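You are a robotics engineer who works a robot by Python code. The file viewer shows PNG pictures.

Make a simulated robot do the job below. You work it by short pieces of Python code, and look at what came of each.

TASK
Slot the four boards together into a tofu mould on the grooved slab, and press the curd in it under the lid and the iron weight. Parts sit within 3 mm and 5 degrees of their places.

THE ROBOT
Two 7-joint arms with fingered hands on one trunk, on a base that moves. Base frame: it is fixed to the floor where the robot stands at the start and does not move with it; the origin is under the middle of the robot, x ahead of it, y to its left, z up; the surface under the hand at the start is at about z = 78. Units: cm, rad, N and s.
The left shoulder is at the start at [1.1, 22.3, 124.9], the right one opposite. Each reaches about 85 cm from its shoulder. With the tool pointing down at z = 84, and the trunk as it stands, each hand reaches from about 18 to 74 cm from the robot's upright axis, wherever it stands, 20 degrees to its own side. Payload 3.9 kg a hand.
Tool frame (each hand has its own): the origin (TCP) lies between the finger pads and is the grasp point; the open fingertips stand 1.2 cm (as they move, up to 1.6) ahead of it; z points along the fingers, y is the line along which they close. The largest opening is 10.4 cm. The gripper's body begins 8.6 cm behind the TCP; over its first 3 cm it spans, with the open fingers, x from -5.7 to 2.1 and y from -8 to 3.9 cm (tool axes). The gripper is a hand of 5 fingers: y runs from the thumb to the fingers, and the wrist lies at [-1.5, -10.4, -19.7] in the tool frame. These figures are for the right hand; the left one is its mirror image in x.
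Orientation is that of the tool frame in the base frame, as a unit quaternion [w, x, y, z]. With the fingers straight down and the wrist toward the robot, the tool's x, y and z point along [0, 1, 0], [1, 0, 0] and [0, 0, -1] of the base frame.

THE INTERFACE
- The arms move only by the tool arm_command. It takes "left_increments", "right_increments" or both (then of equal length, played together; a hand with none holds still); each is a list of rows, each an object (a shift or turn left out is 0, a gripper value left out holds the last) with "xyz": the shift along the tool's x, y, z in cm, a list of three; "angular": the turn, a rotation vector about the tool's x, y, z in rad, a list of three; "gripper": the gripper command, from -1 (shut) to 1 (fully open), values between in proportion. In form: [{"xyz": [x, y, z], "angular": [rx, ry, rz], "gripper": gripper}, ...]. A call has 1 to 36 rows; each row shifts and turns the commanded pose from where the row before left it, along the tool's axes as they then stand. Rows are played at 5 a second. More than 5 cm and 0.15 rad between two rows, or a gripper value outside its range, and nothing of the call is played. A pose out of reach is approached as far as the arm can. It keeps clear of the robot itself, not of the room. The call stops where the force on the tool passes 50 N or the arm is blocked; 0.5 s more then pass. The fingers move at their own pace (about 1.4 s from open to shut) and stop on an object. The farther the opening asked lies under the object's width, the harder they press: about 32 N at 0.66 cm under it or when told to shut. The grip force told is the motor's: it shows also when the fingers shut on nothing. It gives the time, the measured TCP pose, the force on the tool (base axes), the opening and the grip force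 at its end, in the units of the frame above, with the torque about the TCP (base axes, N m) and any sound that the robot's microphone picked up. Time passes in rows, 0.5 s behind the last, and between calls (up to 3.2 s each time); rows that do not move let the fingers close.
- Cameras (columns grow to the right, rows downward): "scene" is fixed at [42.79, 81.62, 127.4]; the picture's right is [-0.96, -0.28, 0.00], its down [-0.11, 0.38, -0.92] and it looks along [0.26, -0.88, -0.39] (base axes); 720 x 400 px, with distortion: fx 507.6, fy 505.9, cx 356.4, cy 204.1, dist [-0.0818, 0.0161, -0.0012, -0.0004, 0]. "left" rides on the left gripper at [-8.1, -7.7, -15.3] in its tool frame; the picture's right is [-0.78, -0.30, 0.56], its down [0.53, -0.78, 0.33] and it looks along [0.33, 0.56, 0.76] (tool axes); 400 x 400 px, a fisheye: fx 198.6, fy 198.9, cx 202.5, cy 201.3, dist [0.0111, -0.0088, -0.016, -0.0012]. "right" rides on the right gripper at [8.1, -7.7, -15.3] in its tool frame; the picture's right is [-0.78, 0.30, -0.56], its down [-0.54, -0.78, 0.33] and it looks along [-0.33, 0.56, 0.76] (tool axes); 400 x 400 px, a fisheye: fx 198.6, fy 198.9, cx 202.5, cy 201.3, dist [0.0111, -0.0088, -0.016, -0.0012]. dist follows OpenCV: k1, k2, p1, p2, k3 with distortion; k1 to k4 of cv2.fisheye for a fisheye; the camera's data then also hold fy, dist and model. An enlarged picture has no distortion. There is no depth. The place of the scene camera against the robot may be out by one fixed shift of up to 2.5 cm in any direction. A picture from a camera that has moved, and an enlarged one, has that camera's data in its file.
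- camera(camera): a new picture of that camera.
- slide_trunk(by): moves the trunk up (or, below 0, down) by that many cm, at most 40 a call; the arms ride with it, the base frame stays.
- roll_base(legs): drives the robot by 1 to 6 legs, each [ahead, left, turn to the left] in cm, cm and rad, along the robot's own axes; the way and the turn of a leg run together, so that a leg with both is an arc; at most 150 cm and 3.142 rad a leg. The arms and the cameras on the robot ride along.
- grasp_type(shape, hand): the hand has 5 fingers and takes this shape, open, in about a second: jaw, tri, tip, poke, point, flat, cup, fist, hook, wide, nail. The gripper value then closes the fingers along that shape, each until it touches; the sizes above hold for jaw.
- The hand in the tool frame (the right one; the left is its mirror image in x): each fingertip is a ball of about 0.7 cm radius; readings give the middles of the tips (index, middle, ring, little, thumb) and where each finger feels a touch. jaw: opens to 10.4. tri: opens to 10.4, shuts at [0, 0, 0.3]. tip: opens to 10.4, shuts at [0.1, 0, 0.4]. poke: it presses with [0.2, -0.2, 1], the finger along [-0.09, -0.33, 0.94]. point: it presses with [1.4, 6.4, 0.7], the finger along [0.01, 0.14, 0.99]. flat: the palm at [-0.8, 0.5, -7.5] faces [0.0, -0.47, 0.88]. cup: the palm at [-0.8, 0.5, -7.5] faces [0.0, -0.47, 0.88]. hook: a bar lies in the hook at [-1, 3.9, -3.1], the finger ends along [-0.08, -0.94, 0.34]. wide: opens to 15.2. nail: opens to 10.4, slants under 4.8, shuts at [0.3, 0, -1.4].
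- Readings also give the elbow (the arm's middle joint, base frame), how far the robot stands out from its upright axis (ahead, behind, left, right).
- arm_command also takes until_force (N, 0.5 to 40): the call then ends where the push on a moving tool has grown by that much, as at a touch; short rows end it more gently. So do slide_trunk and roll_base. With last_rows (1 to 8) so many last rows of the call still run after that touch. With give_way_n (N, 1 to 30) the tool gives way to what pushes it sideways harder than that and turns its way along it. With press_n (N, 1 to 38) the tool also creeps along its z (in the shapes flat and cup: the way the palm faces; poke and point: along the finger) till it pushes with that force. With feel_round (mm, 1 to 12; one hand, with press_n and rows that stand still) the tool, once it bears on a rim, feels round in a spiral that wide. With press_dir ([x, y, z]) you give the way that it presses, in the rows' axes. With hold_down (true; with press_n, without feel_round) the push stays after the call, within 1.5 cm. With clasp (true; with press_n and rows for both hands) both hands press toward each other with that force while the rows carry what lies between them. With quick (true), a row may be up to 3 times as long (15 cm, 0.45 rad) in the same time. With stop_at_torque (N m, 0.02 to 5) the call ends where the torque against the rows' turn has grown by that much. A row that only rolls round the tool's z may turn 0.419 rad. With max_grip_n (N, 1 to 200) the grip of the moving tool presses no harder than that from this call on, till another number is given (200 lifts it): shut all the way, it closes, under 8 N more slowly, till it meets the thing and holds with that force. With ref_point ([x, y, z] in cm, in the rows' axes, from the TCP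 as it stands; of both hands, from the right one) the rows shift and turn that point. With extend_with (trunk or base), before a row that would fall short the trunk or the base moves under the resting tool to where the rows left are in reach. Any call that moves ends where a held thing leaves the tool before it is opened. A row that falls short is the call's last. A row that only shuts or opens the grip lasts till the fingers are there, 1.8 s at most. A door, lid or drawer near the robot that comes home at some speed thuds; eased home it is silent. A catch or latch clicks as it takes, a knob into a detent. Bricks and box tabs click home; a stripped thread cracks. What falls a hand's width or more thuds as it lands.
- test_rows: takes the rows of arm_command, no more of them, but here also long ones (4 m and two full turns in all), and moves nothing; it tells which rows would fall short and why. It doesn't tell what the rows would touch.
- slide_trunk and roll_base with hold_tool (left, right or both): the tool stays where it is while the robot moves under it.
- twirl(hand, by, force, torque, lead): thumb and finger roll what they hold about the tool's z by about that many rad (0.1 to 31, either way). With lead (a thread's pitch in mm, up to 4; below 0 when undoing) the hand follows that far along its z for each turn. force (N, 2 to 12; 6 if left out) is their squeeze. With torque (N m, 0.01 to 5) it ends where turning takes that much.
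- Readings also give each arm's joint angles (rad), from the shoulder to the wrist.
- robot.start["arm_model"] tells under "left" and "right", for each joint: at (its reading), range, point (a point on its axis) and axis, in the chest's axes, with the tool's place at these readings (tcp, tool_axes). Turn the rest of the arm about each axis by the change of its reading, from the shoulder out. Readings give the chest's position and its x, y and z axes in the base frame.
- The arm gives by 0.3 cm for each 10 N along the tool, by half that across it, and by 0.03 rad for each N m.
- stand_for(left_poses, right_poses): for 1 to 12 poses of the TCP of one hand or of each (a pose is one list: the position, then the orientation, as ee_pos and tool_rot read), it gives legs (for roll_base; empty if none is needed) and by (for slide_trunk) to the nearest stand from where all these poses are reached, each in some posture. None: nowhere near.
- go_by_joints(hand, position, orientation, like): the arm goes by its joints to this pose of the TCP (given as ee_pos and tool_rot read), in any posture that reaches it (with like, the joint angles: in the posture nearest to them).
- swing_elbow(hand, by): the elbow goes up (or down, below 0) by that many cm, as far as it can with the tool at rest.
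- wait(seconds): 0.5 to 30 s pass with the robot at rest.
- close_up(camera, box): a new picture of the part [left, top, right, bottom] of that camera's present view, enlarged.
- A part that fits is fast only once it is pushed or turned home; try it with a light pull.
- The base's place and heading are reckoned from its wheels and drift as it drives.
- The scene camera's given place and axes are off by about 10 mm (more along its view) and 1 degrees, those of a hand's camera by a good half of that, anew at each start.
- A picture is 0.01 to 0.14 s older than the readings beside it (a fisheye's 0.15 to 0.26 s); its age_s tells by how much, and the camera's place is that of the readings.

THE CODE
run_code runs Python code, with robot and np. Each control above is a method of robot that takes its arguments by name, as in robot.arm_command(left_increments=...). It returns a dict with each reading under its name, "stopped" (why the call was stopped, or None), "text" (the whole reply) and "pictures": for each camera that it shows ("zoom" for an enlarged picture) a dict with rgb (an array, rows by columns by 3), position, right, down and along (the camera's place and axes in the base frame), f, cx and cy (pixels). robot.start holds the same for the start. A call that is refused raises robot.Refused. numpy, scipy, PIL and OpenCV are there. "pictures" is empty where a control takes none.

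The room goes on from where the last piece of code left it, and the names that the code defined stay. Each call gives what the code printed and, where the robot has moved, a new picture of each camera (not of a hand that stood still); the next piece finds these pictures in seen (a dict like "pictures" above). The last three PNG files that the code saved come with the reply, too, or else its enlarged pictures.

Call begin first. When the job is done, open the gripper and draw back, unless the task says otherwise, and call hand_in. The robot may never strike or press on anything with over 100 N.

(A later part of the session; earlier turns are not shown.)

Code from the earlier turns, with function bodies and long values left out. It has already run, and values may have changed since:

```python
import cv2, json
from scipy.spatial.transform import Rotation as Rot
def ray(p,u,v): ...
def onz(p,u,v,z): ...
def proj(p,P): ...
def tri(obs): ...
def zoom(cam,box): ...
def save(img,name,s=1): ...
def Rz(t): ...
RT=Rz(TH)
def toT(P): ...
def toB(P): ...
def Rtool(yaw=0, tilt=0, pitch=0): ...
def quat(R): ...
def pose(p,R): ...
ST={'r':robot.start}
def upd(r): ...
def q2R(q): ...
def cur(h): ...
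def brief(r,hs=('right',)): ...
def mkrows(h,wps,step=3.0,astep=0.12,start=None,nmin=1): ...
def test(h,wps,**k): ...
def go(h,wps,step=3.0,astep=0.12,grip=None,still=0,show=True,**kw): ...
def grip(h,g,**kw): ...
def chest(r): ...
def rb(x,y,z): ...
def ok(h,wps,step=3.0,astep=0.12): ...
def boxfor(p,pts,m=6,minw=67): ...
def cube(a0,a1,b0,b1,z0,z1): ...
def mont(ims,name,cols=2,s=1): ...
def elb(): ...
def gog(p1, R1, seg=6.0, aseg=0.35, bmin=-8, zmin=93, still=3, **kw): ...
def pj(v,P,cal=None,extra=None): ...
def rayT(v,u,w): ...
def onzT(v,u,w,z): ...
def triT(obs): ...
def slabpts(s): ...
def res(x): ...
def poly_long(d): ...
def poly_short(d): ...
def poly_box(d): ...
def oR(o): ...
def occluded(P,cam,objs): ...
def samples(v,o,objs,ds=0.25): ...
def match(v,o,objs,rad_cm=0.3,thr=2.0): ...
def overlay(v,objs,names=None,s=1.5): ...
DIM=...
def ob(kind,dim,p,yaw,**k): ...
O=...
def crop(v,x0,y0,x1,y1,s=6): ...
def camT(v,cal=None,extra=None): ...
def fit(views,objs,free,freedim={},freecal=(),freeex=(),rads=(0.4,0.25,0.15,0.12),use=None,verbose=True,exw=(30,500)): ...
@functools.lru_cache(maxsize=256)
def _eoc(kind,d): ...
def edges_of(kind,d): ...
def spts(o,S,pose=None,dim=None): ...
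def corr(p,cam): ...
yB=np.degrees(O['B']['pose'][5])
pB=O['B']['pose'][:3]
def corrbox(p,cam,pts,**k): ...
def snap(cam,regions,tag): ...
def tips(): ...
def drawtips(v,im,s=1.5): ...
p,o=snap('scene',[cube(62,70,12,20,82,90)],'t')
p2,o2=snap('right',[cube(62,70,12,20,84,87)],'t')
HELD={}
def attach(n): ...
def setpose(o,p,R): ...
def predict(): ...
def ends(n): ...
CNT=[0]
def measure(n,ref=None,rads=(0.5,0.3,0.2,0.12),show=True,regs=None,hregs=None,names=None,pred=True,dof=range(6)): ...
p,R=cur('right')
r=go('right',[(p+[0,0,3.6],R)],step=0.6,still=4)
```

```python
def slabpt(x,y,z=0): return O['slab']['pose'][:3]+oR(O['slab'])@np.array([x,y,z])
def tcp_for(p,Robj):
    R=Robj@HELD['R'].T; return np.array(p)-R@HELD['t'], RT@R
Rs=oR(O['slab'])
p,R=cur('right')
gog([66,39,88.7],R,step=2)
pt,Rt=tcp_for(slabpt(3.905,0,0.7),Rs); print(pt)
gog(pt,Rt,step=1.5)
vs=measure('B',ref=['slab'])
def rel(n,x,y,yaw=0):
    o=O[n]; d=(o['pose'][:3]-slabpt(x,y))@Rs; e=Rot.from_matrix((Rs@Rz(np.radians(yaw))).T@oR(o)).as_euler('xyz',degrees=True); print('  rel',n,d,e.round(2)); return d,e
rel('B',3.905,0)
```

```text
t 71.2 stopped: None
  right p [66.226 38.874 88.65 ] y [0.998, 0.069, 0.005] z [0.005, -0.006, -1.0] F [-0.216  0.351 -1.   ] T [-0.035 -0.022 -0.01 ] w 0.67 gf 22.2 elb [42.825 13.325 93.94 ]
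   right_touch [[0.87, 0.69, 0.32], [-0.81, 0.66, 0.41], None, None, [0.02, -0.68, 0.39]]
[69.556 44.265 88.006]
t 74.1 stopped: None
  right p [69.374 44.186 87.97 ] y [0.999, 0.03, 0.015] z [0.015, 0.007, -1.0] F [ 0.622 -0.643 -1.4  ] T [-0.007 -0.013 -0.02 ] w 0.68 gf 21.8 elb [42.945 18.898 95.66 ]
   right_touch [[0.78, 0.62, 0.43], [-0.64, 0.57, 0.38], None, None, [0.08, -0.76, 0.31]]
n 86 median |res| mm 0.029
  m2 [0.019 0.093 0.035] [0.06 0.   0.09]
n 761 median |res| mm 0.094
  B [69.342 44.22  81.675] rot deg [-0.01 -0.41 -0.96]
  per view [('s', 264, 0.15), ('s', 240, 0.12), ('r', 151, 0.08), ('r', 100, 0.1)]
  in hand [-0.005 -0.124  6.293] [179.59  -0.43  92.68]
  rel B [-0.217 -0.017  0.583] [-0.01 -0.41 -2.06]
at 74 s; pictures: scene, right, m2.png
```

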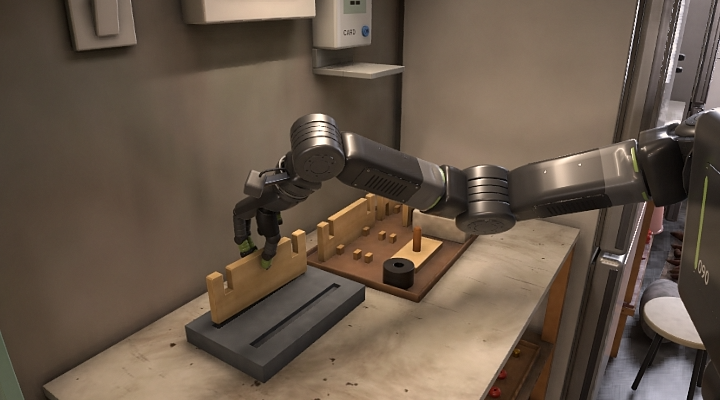

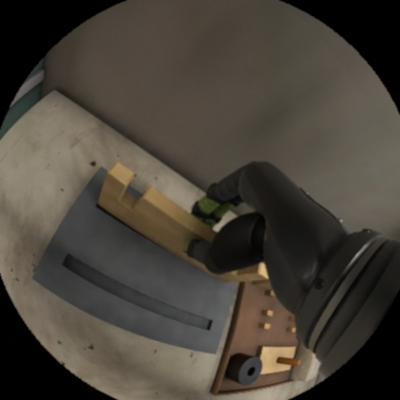

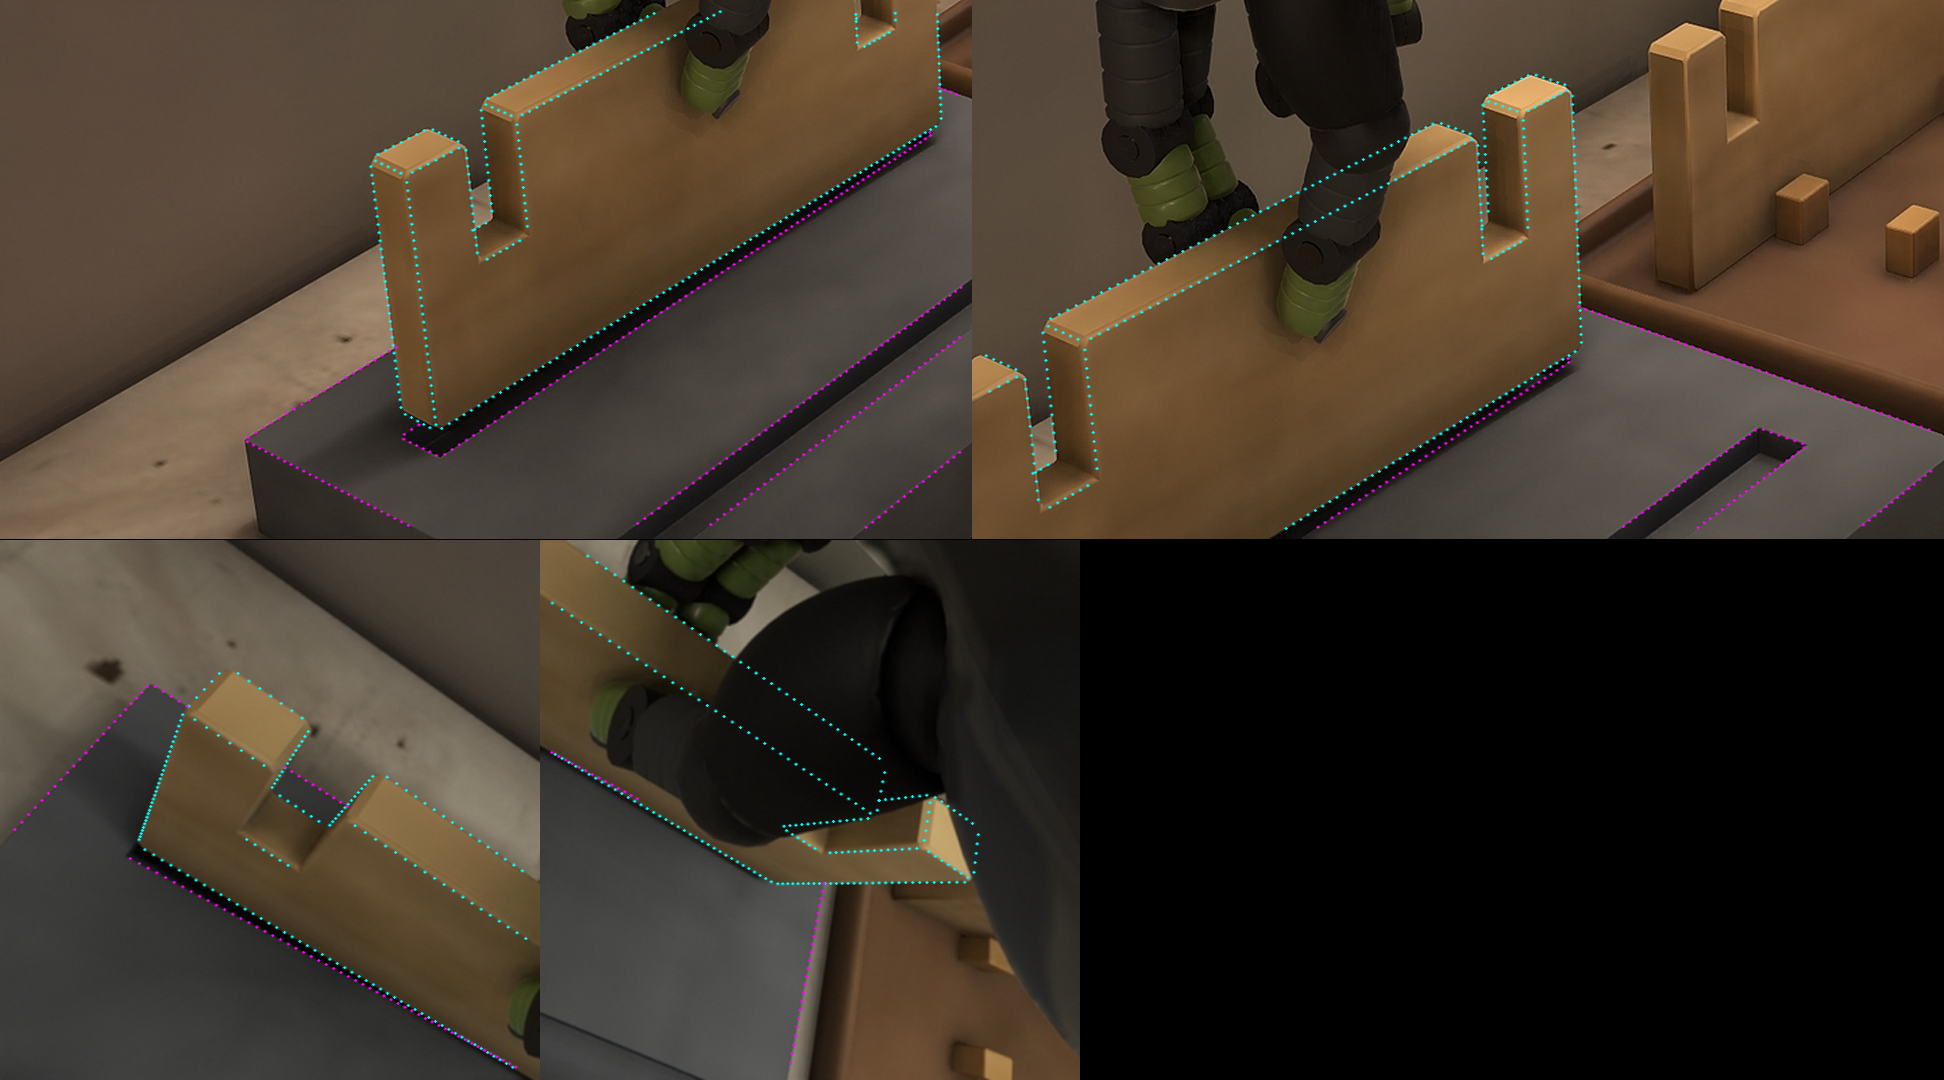

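```python
def servo(n,p,Robj,step=0.3,astep=0.015,**kw):
    pt,Rt=tcp_for(p,Robj); return go('right',[(pt,Rt)],step=step,astep=astep,still=3,**kw)
servo('B',slabpt(3.905,0,0.3),Rs,until_force=4)
vs=measure('B',ref=['slab']); rel('B',3.905,0)
```

```text
t 75.5 stopped: None
  right p [69.656 44.254 87.55 ] y [0.998, 0.06, 0.012] z [0.012, 0.004, -1.0] F [ 0.572  0.18  -1.4  ] T [ 0.016 -0.016 -0.01 ] w 0.63 gf 22.1 elb [43.207 18.467 95.75 ]
   right_touch [[0.81, 0.74, 0.4], [-0.71, 0.59, 0.35], None, None, [0.11, -0.9, 0.32]]
n 125 median |res| mm 0.028
  m3 [-0.133  0.024 -0.008] [ 0.03  0.05 -0.04]
n 706 median |res| mm 0.086
  B [69.624 44.273 81.328] rot deg [-0.11 -0.87  1.27]
  per view [('s', 254, 0.12), ('s', 244, 0.08), ('r', 107, 0.13), ('r', 95, 0.16)]
  in hand [ 0.002 -0.109  6.221] [179.7    0.16  92.17]
  rel B [0.065 0.03  0.235] [-0.11 -0.87  0.16]
at 76 s; pictures: scene, right, m3.png
```

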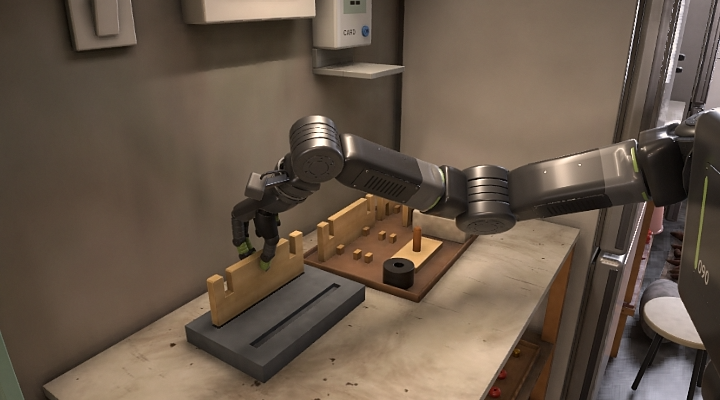

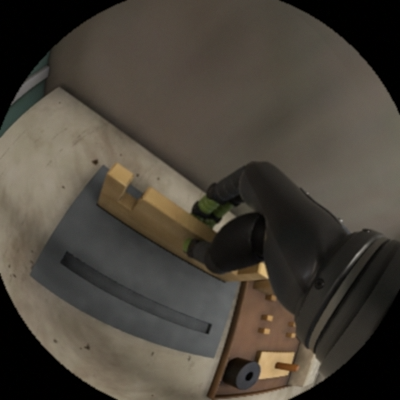

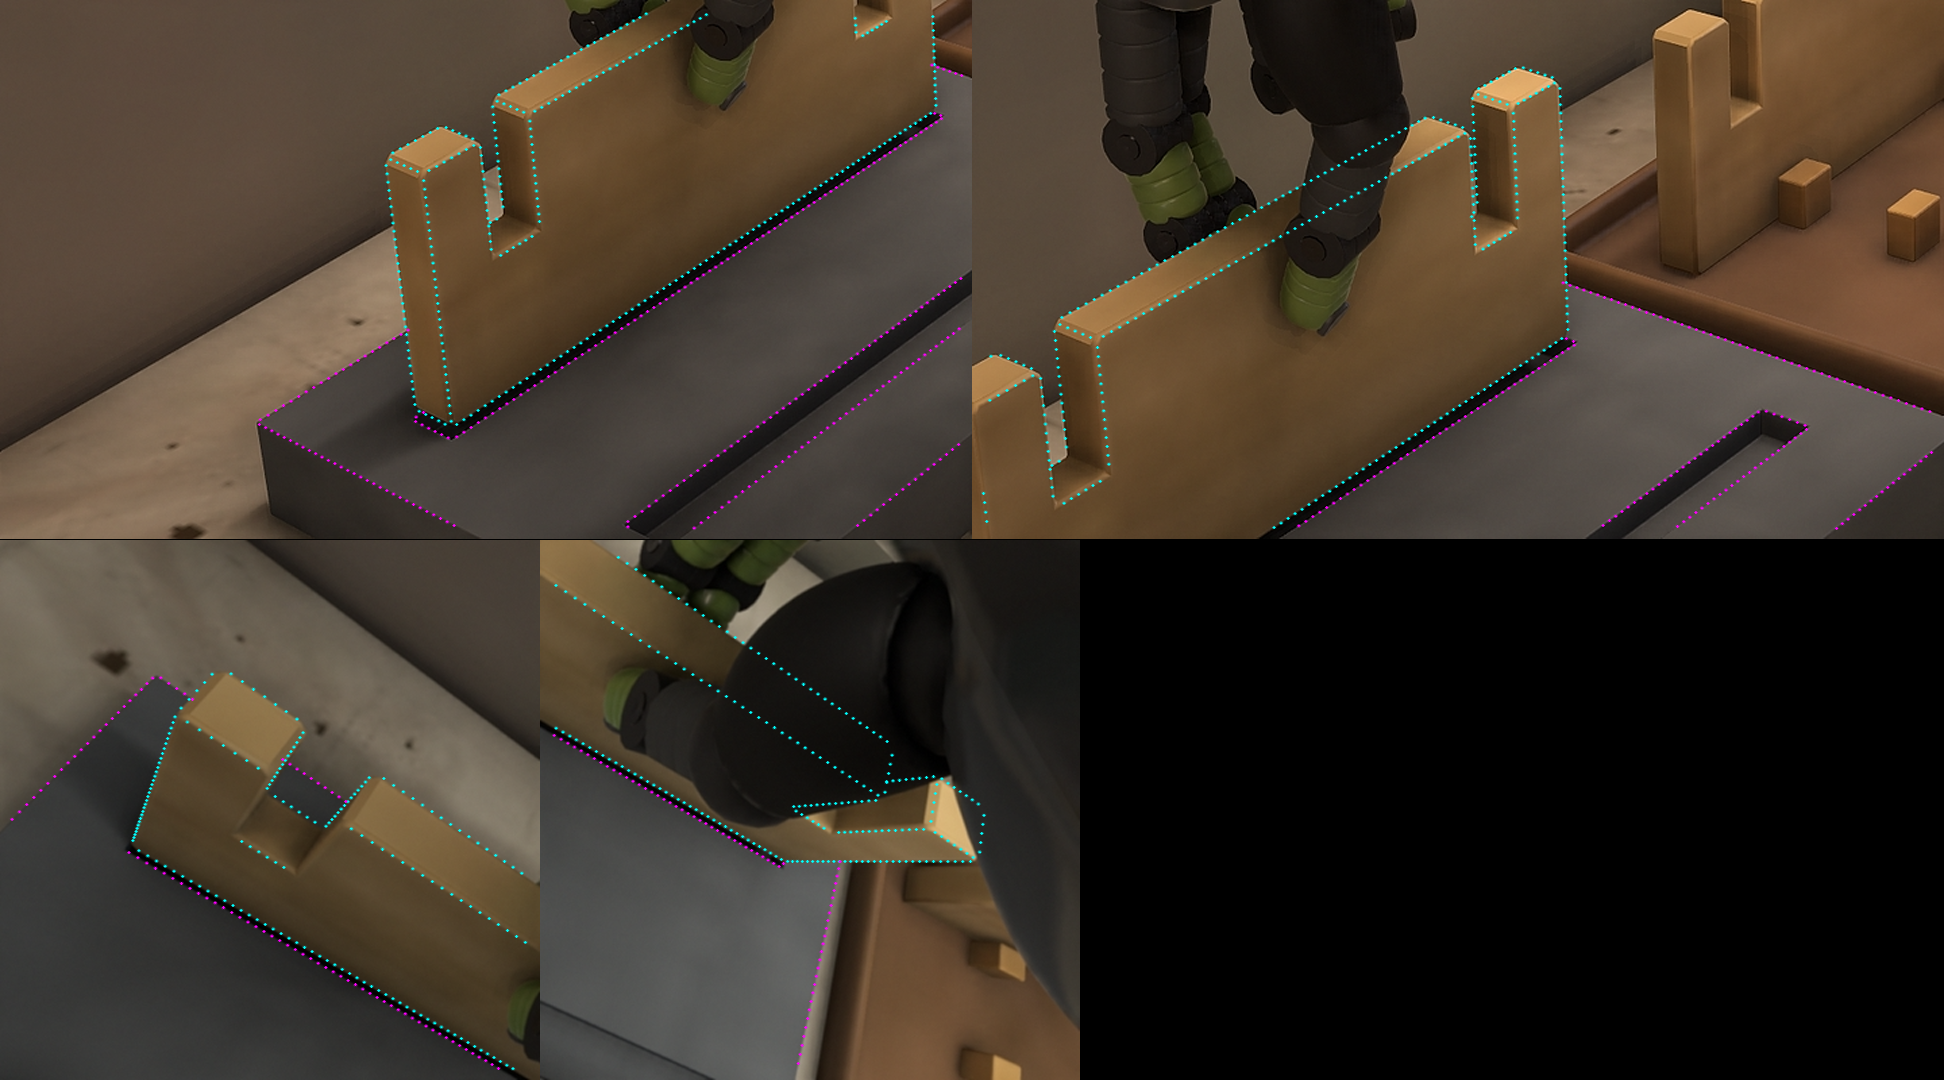

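```python
r=servo('B',slabpt(3.905,0,-0.95),Rs,step=0.12,until_force=4); print(r.get('right_mean force'))
vs=measure('B',ref=['slab']); rel('B',3.905,0)
```

```text
t 78.0 stopped: stopped in row 10 (right hand): the force on the tool changed by as much as was asked; the commanded pose now lies on the row's line, as far along as the tool got
  right p [69.689 44.118 86.95 ] y [0.998, 0.057, -0.004] z [-0.004, 0.005, -1.0] F [ 0.822 -1.943  0.6  ] T [-0.02  -0.038 -0.03 ] w 0.64 gf 21.7 elb [43.029 18.799 95.42 ]
   right_touch [[0.89, 0.68, 0.47], [-0.69, 0.58, 0.35], None, None, [0.05, -0.75, 0.29]]
None
n 142 median |res| mm 0.042
  m4 [-0.011  0.002 -0.123] [-0.13  0.12 -0.05]
n 551 median |res| mm 0.083
  B [69.558 44.394 80.591] rot deg [1.9  0.07 1.51]
  per view [('s', 181, 0.1), ('s', 197, 0.09), ('r', 108, 0.18), ('r', 59, 0.14)]
  in hand [ 0.25  -0.093  6.361] [-178.4     0.14   91.77]
  rel B [ 0.001  0.153 -0.502] [1.9  0.07 0.4 ]
at 78 s; pictures: scene, right, m4.png
```

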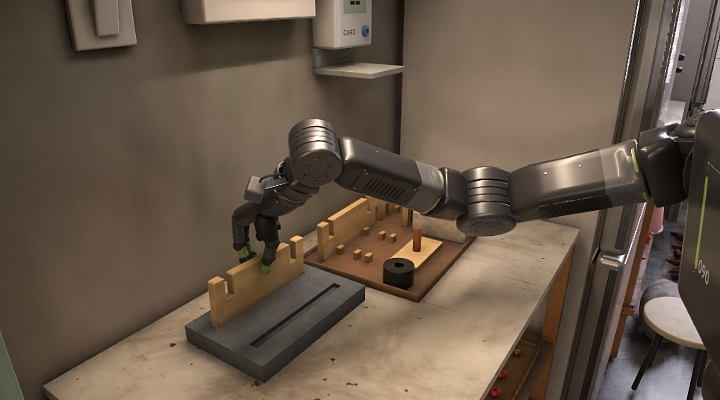

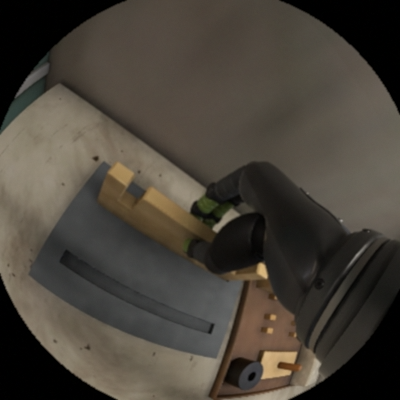

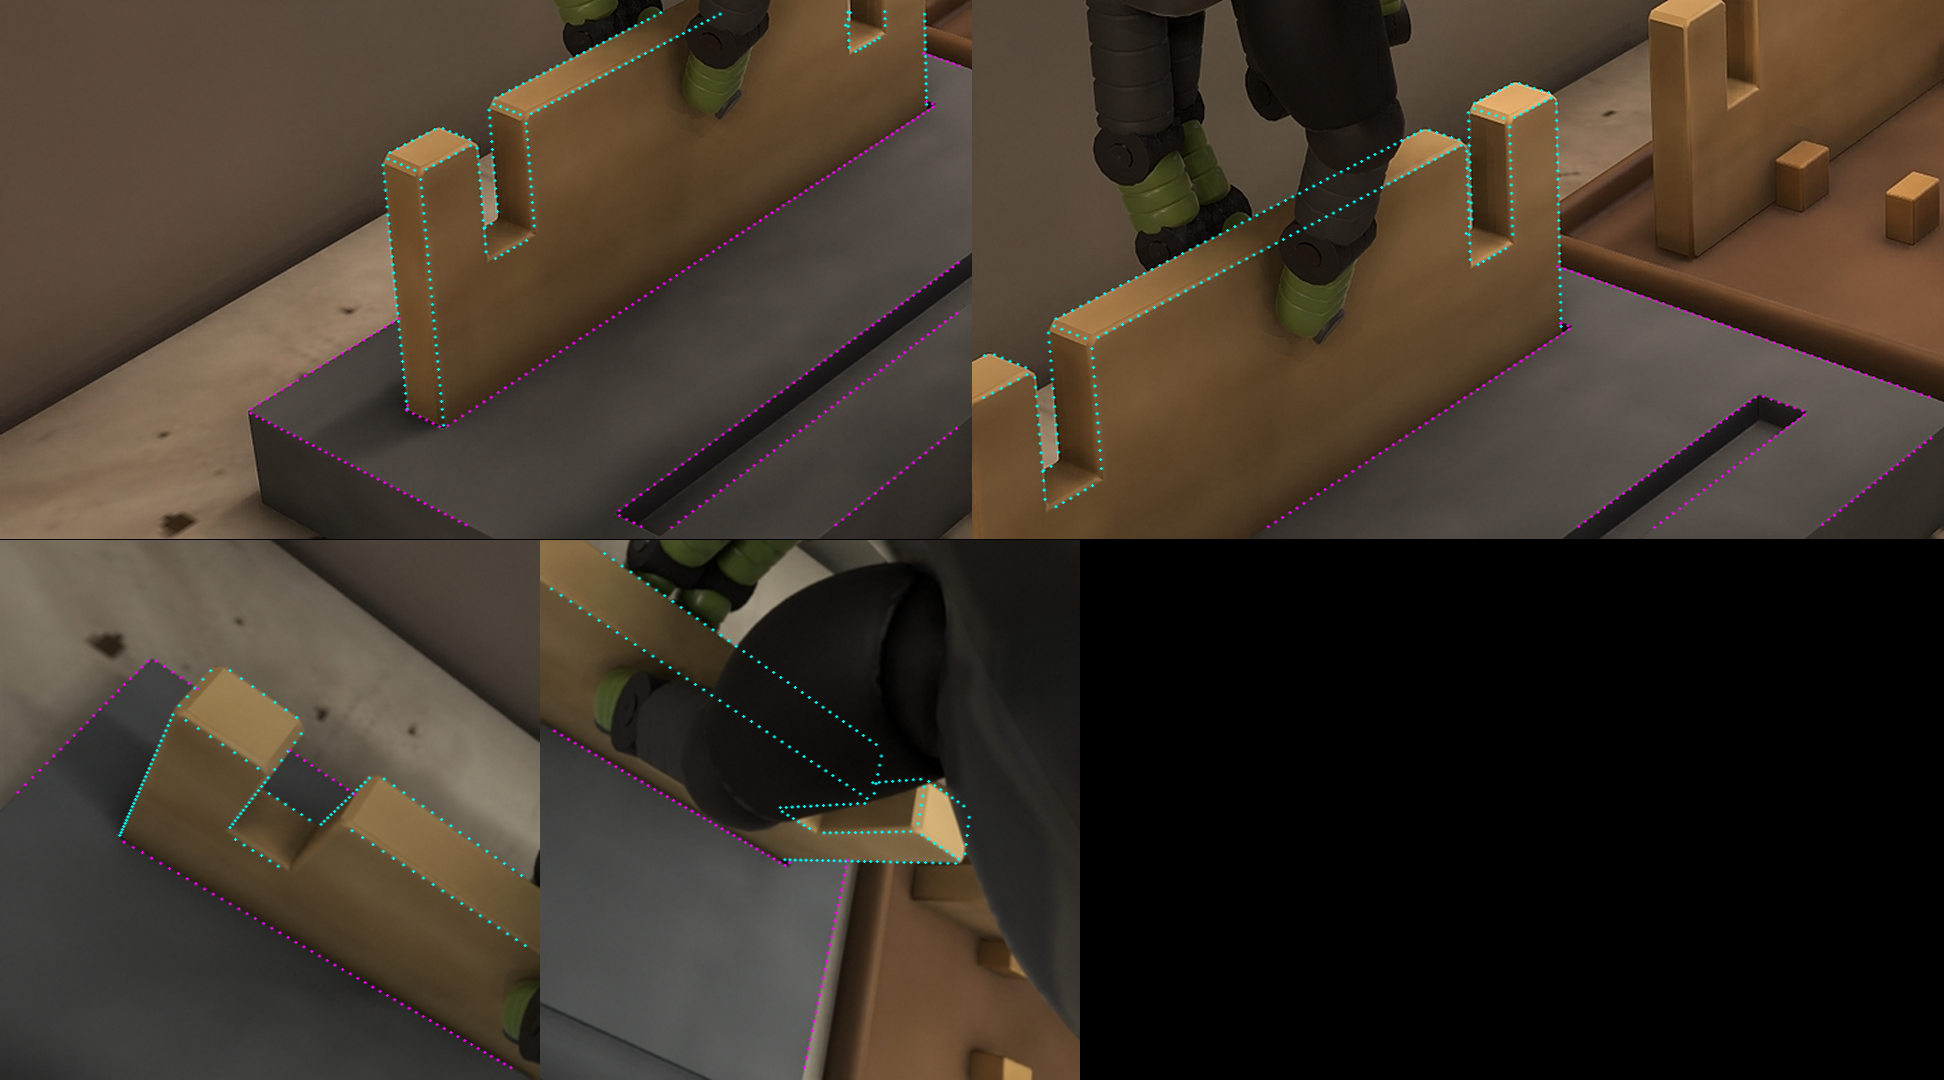

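```python
p,R=cur('right')
r=go('right',[(p+[0,-0.18,0.05],R)],step=0.08,still=3,until_force=5)
vs=measure('B',ref=['slab'],show=False); rel('B',3.905,0)
r=servo('B',slabpt(3.905,-0.03,-0.95),Rs,step=0.08,astep=0.008,until_force=5); print(r.get('right_mean force'))
vs=measure('B',ref=['slab']); rel('B',3.905,0)
```

```text
t 79.4 stopped: None
  right p [69.704 44.102 86.95 ] y [0.998, 0.057, -0.004] z [-0.004, 0.005, -1.0] F [ 0.627 -0.327  0.9  ] T [ 0.012 -0.038 -0.02 ] w 0.64 gf 22.5 elb [43.105 18.425 95.55 ]
   right_touch [[0.93, 0.68, 0.45], [-0.69, 0.65, 0.4], None, None, [0.11, -0.85, 0.36]]
n 139 median |res| mm 0.051
  m5 [-0.015  0.004 -0.112] [-0.14  0.16 -0.09]
n 554 median |res| mm 0.092
  B [69.562 44.386 80.591] rot deg [1.89 0.2  1.53]
  per view [('s', 179, 0.11), ('s', 204, 0.1), ('r', 98, 0.15), ('r', 67, 0.15)]
  in hand [ 0.258 -0.103  6.361] [-178.41    0.01   91.75]
  rel B [ 0.006  0.144 -0.502] [1.89 0.2  0.42]
t 81.3 stopped: stopped in row 7 (right hand): the force on the tool changed by as much as was asked; the commanded pose now lies on the row's line, as far along as the tool got
  right p [69.707 44.061 86.73 ] y [0.998, 0.057, -0.004] z [-0.003, -0.015, -1.0] F [ 0.161  0.156 -1.5  ] T [ 0.022 -0.035 -0.03 ] w 0.54 gf 22.3 elb [43.054 19.184 95.77 ]
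   right_touch [[0.84, 0.74, 0.4], [-0.72, 0.6, 0.42], None, None, [0.06, -0.78, 0.29]]
None
n 137 median |res| mm 0.059
  m6 [ 0.009  0.07  -0.19 ] [-0.05  0.14  0.05]
n 547 median |res| mm 0.097
  B [69.52  44.137 80.456] rot deg [-0.48  1.24  1.33]
  per view [('s', 173, 0.1), ('s', 200, 0.12), ('r', 103, 0.13), ('r', 65, 0.18)]
  in hand [ 0.179 -0.158  6.272] [-179.63   -1.05   91.93]
  rel B [-0.041 -0.104 -0.636] [-0.48  1.24  0.22]
at 81 s; pictures: scene, m6.png
```

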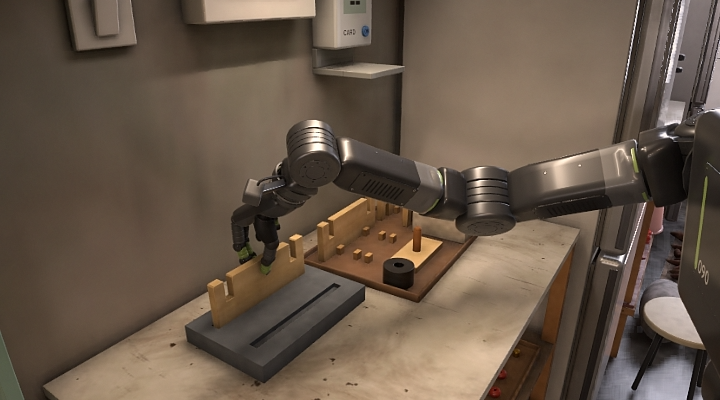

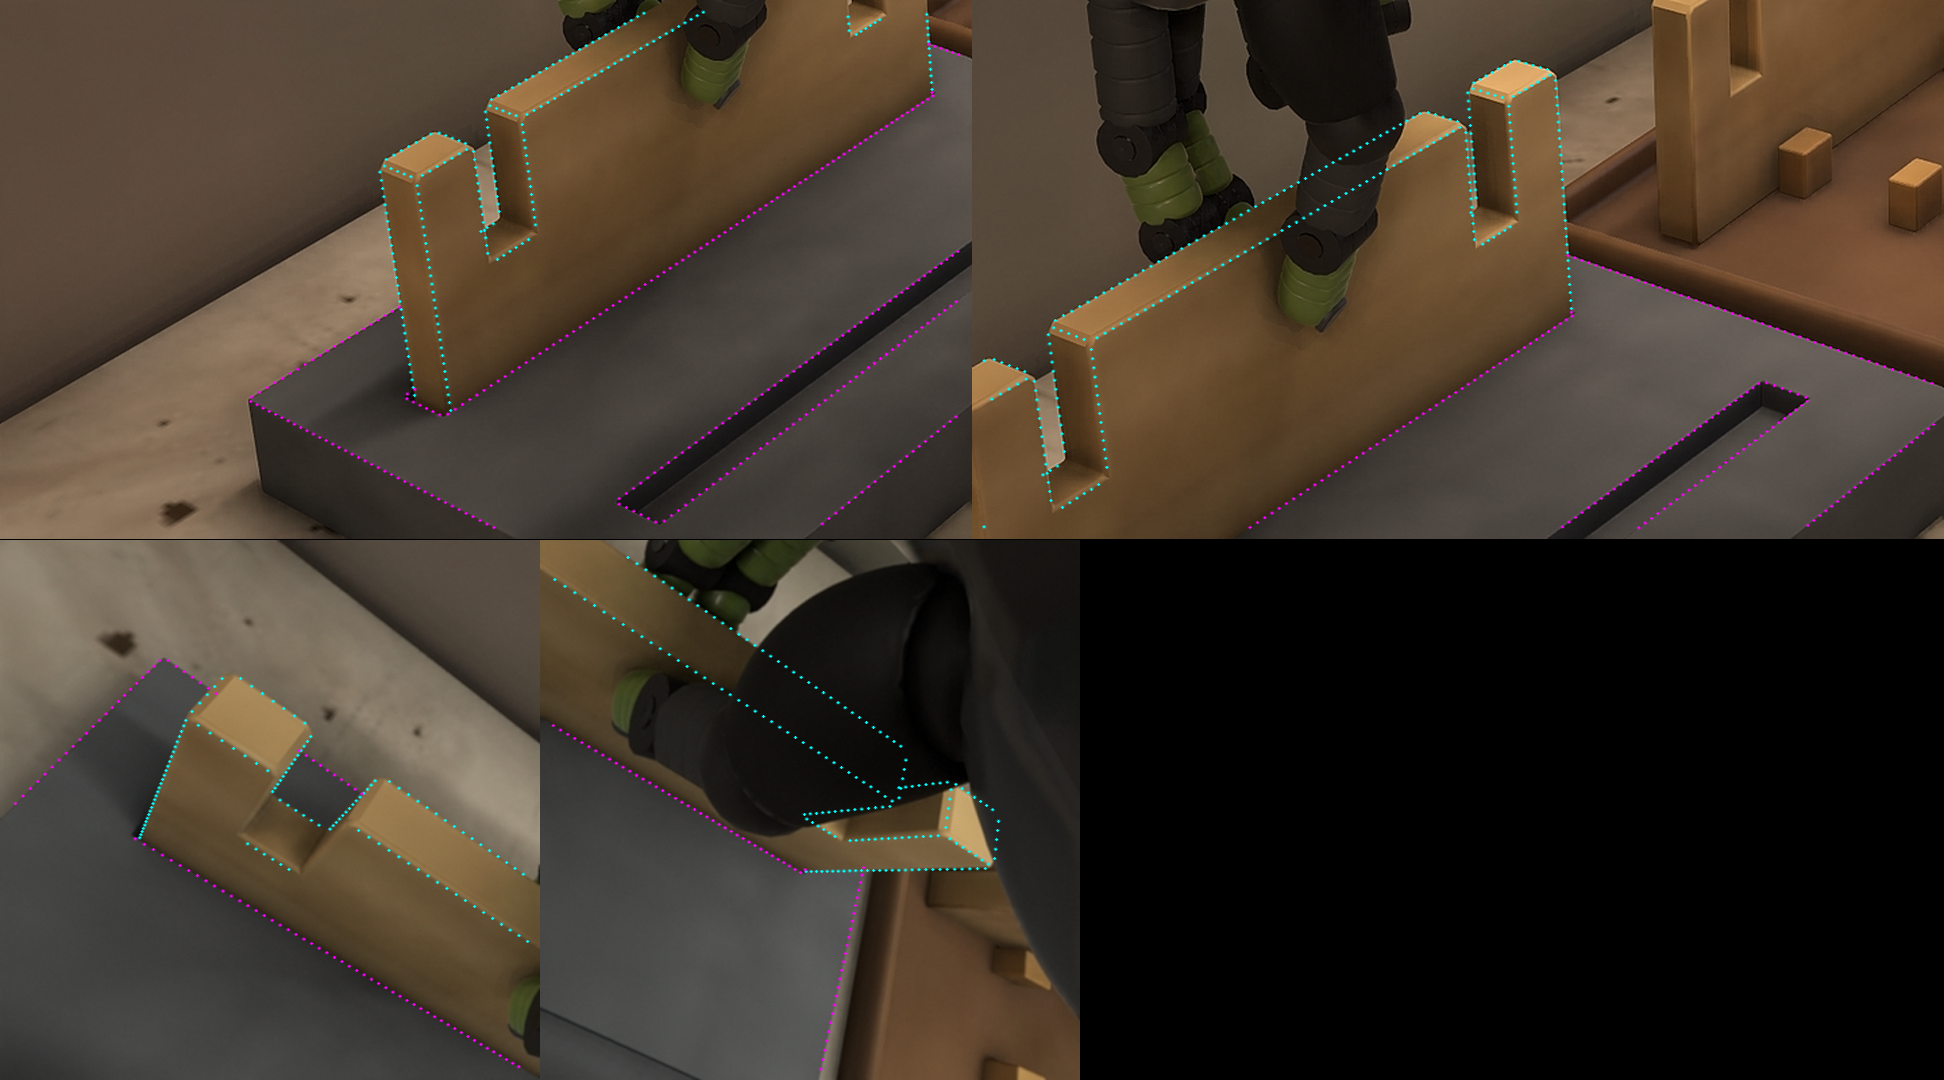

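```python
p,R=cur('right')
r=go('right',[(p+[-0.05,0.05,-0.12],R)],step=0.06,still=3); print(r.get('right_mean force'))
r=grip('right',-0.72); r=grip('right',-0.4)
HELD.clear()
p,R=cur('right')
r=go('right',[(p+[0,0,4],R)],step=0.8,still=3,until_force=4)
vs=measure('B',ref=['slab']); rel('B',3.905,0)
```

```text
t 82.6 stopped: None
  right p [69.655 44.191 86.68 ] y [0.998, 0.057, -0.005] z [-0.004, -0.017, -1.0] F [-0.361  1.144 -1.4  ] T [-0.035 -0.022  0.   ] w 0.54 gf 21.7 elb [43.277 19.108 95.44 ]
   right_touch [[0.9, 0.63, 0.49], [-0.7, 0.56, 0.36], None, None, [0.09, -0.68, 0.34]]
[0.57, -0.47, -0.97]
t 84.3 stopped: None
  right p [69.63  44.204 86.71 ] y [0.998, 0.057, -0.004] z [-0.003, -0.015, -1.0] F [-0.913  0.236 -0.1  ] T [-0.057 -0.018  0.   ] w 1.49 gf 0.0 elb [43.277 19.108 95.44 ]
t 85.5 stopped: None
  right p [69.633 44.195 86.71 ] y [0.998, 0.057, -0.004] z [-0.003, -0.015, -1.0] F [ 0.327  0.627 -0.3  ] T [0.038 0.012 0.   ] w 3.07 gf 0.0 elb [43.277 19.108 95.44 ]
t 87.9 stopped: None
  right p [69.756 44.139 90.63 ] y [0.998, 0.057, -0.004] z [-0.003, -0.015, -1.0] F [0.602 0.085 0.1  ] T [-0.01  -0.003  0.02 ] w 3.07 gf 0.0 elb [43.63  19.586 97.58 ]
n 153 median |res| mm 0.036
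  m7 [-0.029  0.084  0.034] [-0.15  0.2   0.01]
n 581 median |res| mm 0.086
  B [69.555 44.284 80.265] rot deg [0.03 0.15 1.42]
  per view [('s', 186, 0.09), ('s', 227, 0.1), ('r', 111, 0.15), ('r', 51, 0.23)]
  rel B [-0.003  0.043 -0.828] [0.03 0.15 0.31]
at 88 s; pictures: scene, right, m7.png
```

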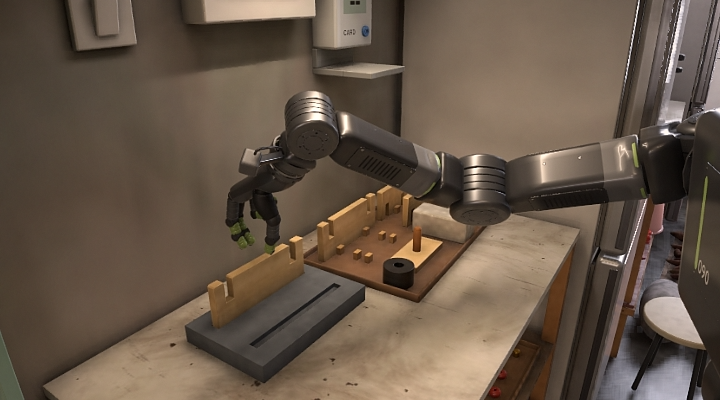

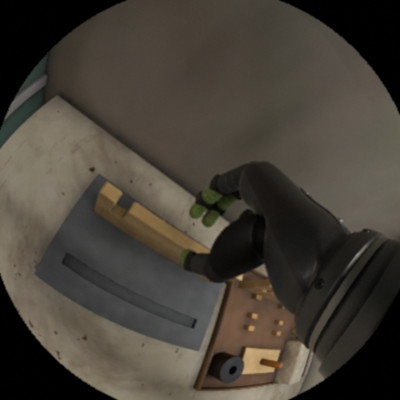

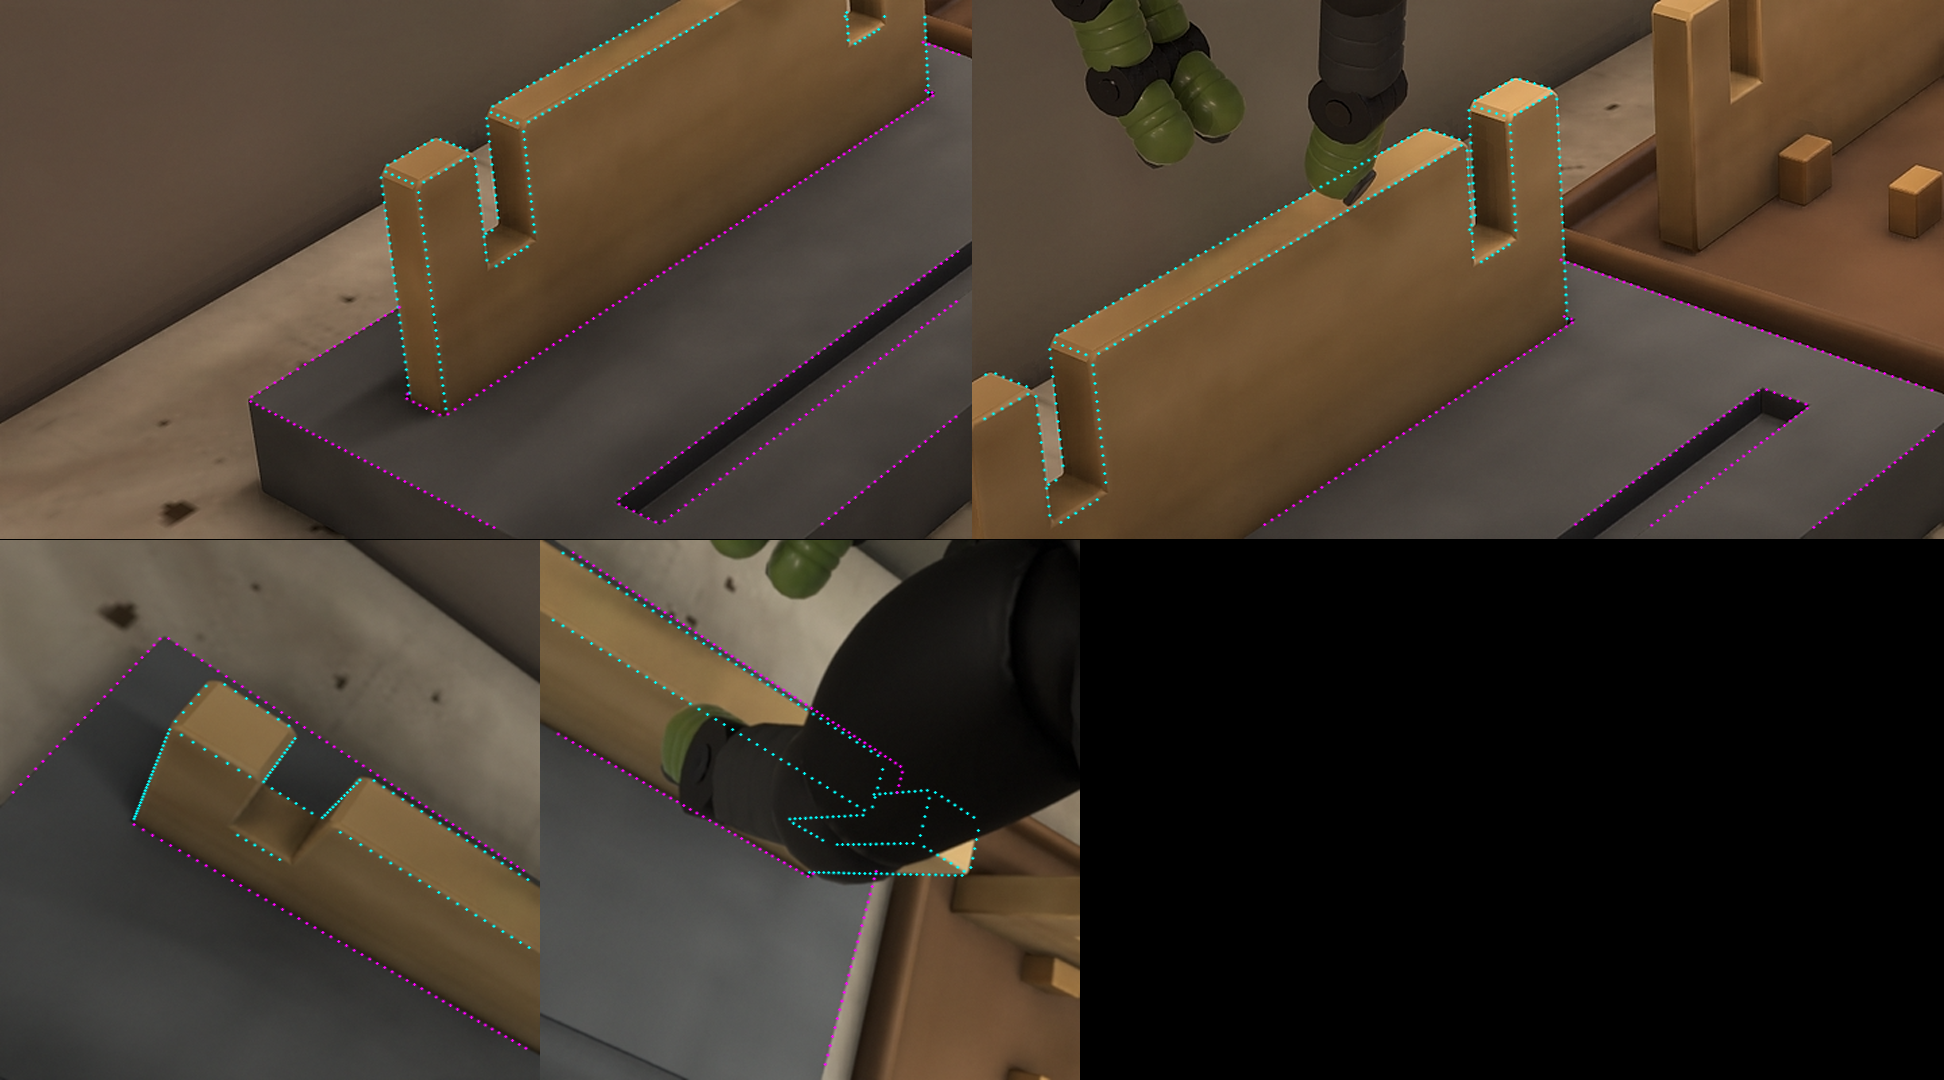

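```python
yA=np.degrees(O['A']['pose'][5]); pA=O['A']['pose'][:3].copy()
gog([70,28,91],Rtool(yA)); gog([pA[0],pA[1],89.3],Rtool(yA))
r=go('right',[([pA[0],pA[1],85.0],Rtool(yA))],step=0.6,until_force=4,still=3)
p,o=snap('scene',[cube(68,76,12,20,82,90)],'t'); p2,o2=snap('right',[cube(68,76,12,20,84,87)],'t')
mont([np.hstack([drawtips(v,overlay(v,O,['A']))[:598] for v in o+o2])],'m.png',1)
```

```text
t 90.7 stopped: None
  right p [69.907 27.997 90.79 ] y [0.998, 0.069, -0.003] z [-0.004, 0.005, -1.0] F [-0.131 -0.251  0.7  ] T [ 0.009 -0.029 -0.01 ] w 3.07 gf 0.0 elb [42.021  6.266 94.93 ]
t 94.4 stopped: None
  right p [72.77  16.024 89.42 ] y [0.998, 0.062, 0.006] z [0.006, -0.002, -1.0] F [-0.442  0.07   0.   ] T [-0.044  0.007  0.   ] w 3.07 gf 0.1 elb [39.418 -0.311 95.28 ]
t 96.9 stopped: None
  right p [72.345 16.372 84.95 ] y [0.998, 0.062, 0.001] z [0.001, 0.002, -1.0] F [ 0.125 -0.065 -0.1  ] T [-0.013 -0.025 -0.03 ] w 3.07 gf 0.1 elb [38.228 -0.728 93.48 ]
at 97 s; pictures: scene, right, m.png
```

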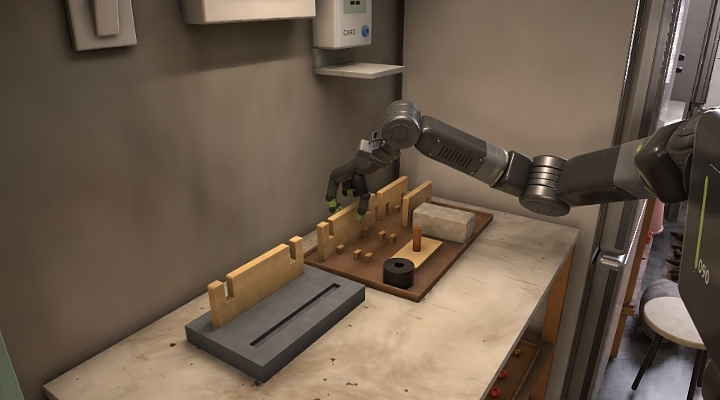

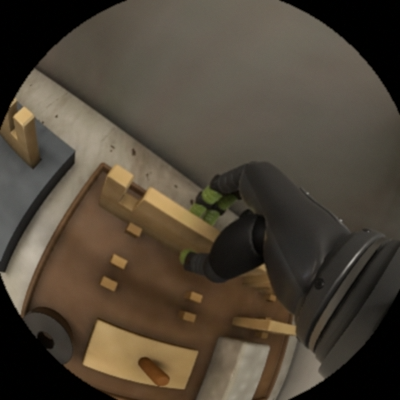

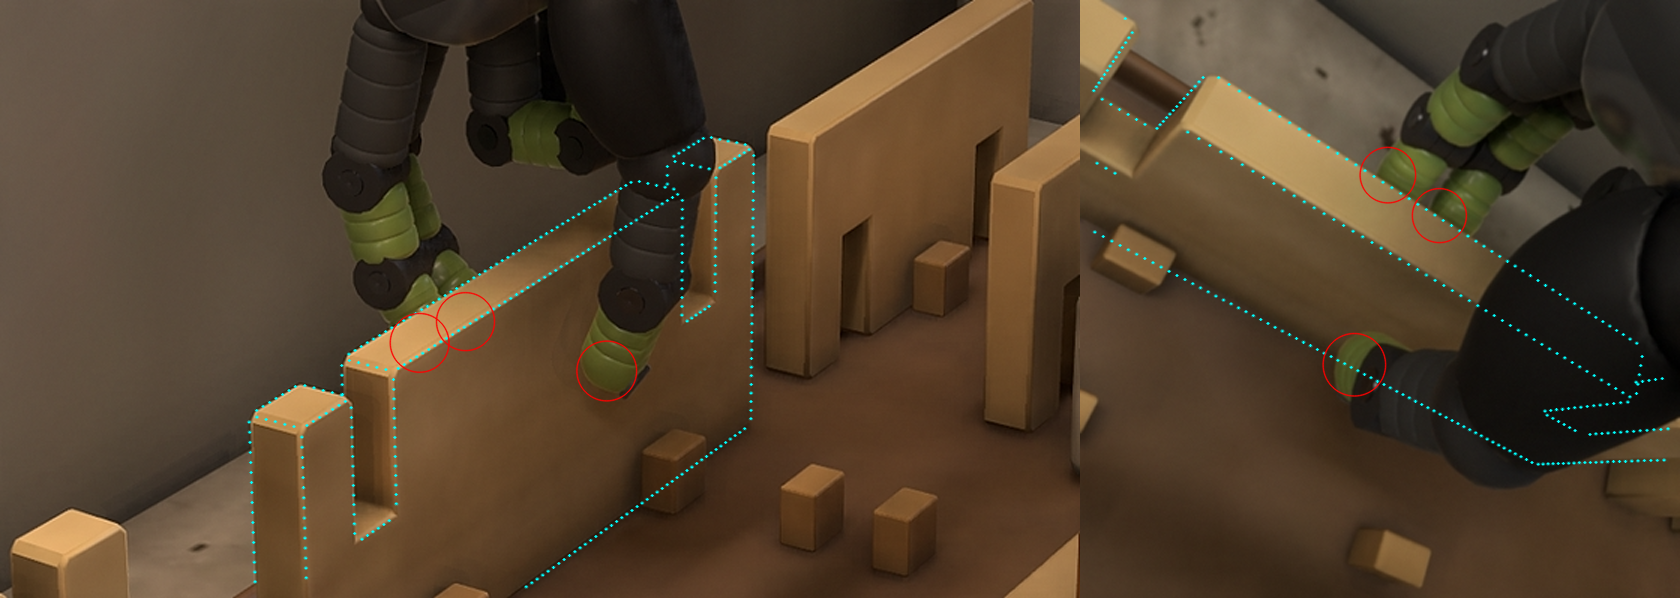

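```python
r=go('right',[([pA[0],pA[1],85.0],Rtool(yA))],step=0.15,still=2)
r=grip('right',-0.65); r=grip('right',-1,max_grip_n=22)
assert r['right_grip_width']>0.3 and r['right_grip_force']>10
attach('A'); p,R=cur('right')
r=go('right',[(p+[0,0,3.6],R)],step=0.6,still=3,until_force=6)
assert not r['stopped']
vs=measure('A',ref=['slab','lid'])
```

```text
t 98.0 stopped: None
  right p [72.708 15.952 85.08 ] y [0.998, 0.069, -0.0] z [-0.001, 0.003, -1.0] F [0.422 0.657 0.1  ] T [ 0.038 -0.02   0.   ] w 3.07 gf 0.0 elb [37.825 -0.813 93.79 ]
t 99.7 stopped: None
  right p [72.699 15.981 85.1  ] y [0.998, 0.07, -0.0] z [-0.001, 0.003, -1.0] F [0.959 0.617 1.1  ] T [ 0.003 -0.01   0.02 ] w 1.78 gf 1.4 elb [37.825 -0.813 93.79 ]
   right_touch [None, None, None, None, [0.0, -0.68, 0.28]]
t 100.7 stopped: None
  right p [72.699 15.981 85.07 ] y [0.998, 0.07, -0.0] z [-0.001, 0.003, -1.0] F [ 0.191  0.06  -0.6  ] T [ 0.016 -0.016  0.03 ] w 1.38 gf 21.8 elb [37.825 -0.813 93.79 ]
   right_touch [[0.7, 0.93, 0.29], [-0.91, 0.91, 0.25], None, None, [0.03, -0.43, 0.31]]
t 103.0 stopped: None
  right p [72.624 15.852 88.69 ] y [0.998, 0.07, -0.0] z [-0.001, 0.003, -1.0] F [ 0.025 -0.412 -1.6  ] T [-0.032  0.001  0.03 ] w 1.27 gf 22.0 elb [38.921 -0.73  95.42 ]
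   right_touch [[0.72, 0.85, 0.29], [-0.89, 0.9, 0.28], None, None, [-0.09, -0.5, 0.07]]
Traceback (most recent call last):
  File "code35", line 8, in <module>
    vs=measure('A',ref=['slab','lid'])
  File "code28", line 19, in measure
    if ref: fit(b,O,{},freeex=[tag],use=ref,rads=(0.35,0.2,0.12),exw=(15,300))
            ~~~^^^^^^^^^^^^^^^^^^^^^^^^^^^^^^^^^^^^^^^^^^^^^^^^^^^^^^^^^^^^^^^
  File "code23", line 25, in fit
    s=least_squares(f,x0,x_scale='jac',max_nfev=12); rr=f(s.x)
  File "code23", line 23, in f
    out=np.concatenate([((pj(m['v'],spts(m['o'],m['S'])[0])-m['q'])*m['n']).sum(1)/m['sc']/0.03*np.where(m['S'][:,5]>0,1,0.6) for m in M])
ValueError: need at least one array to concatenate
at 103 s; pictures: scene, right, 221_zoom.png, 223_zoom.png, 224_zoom.png
```

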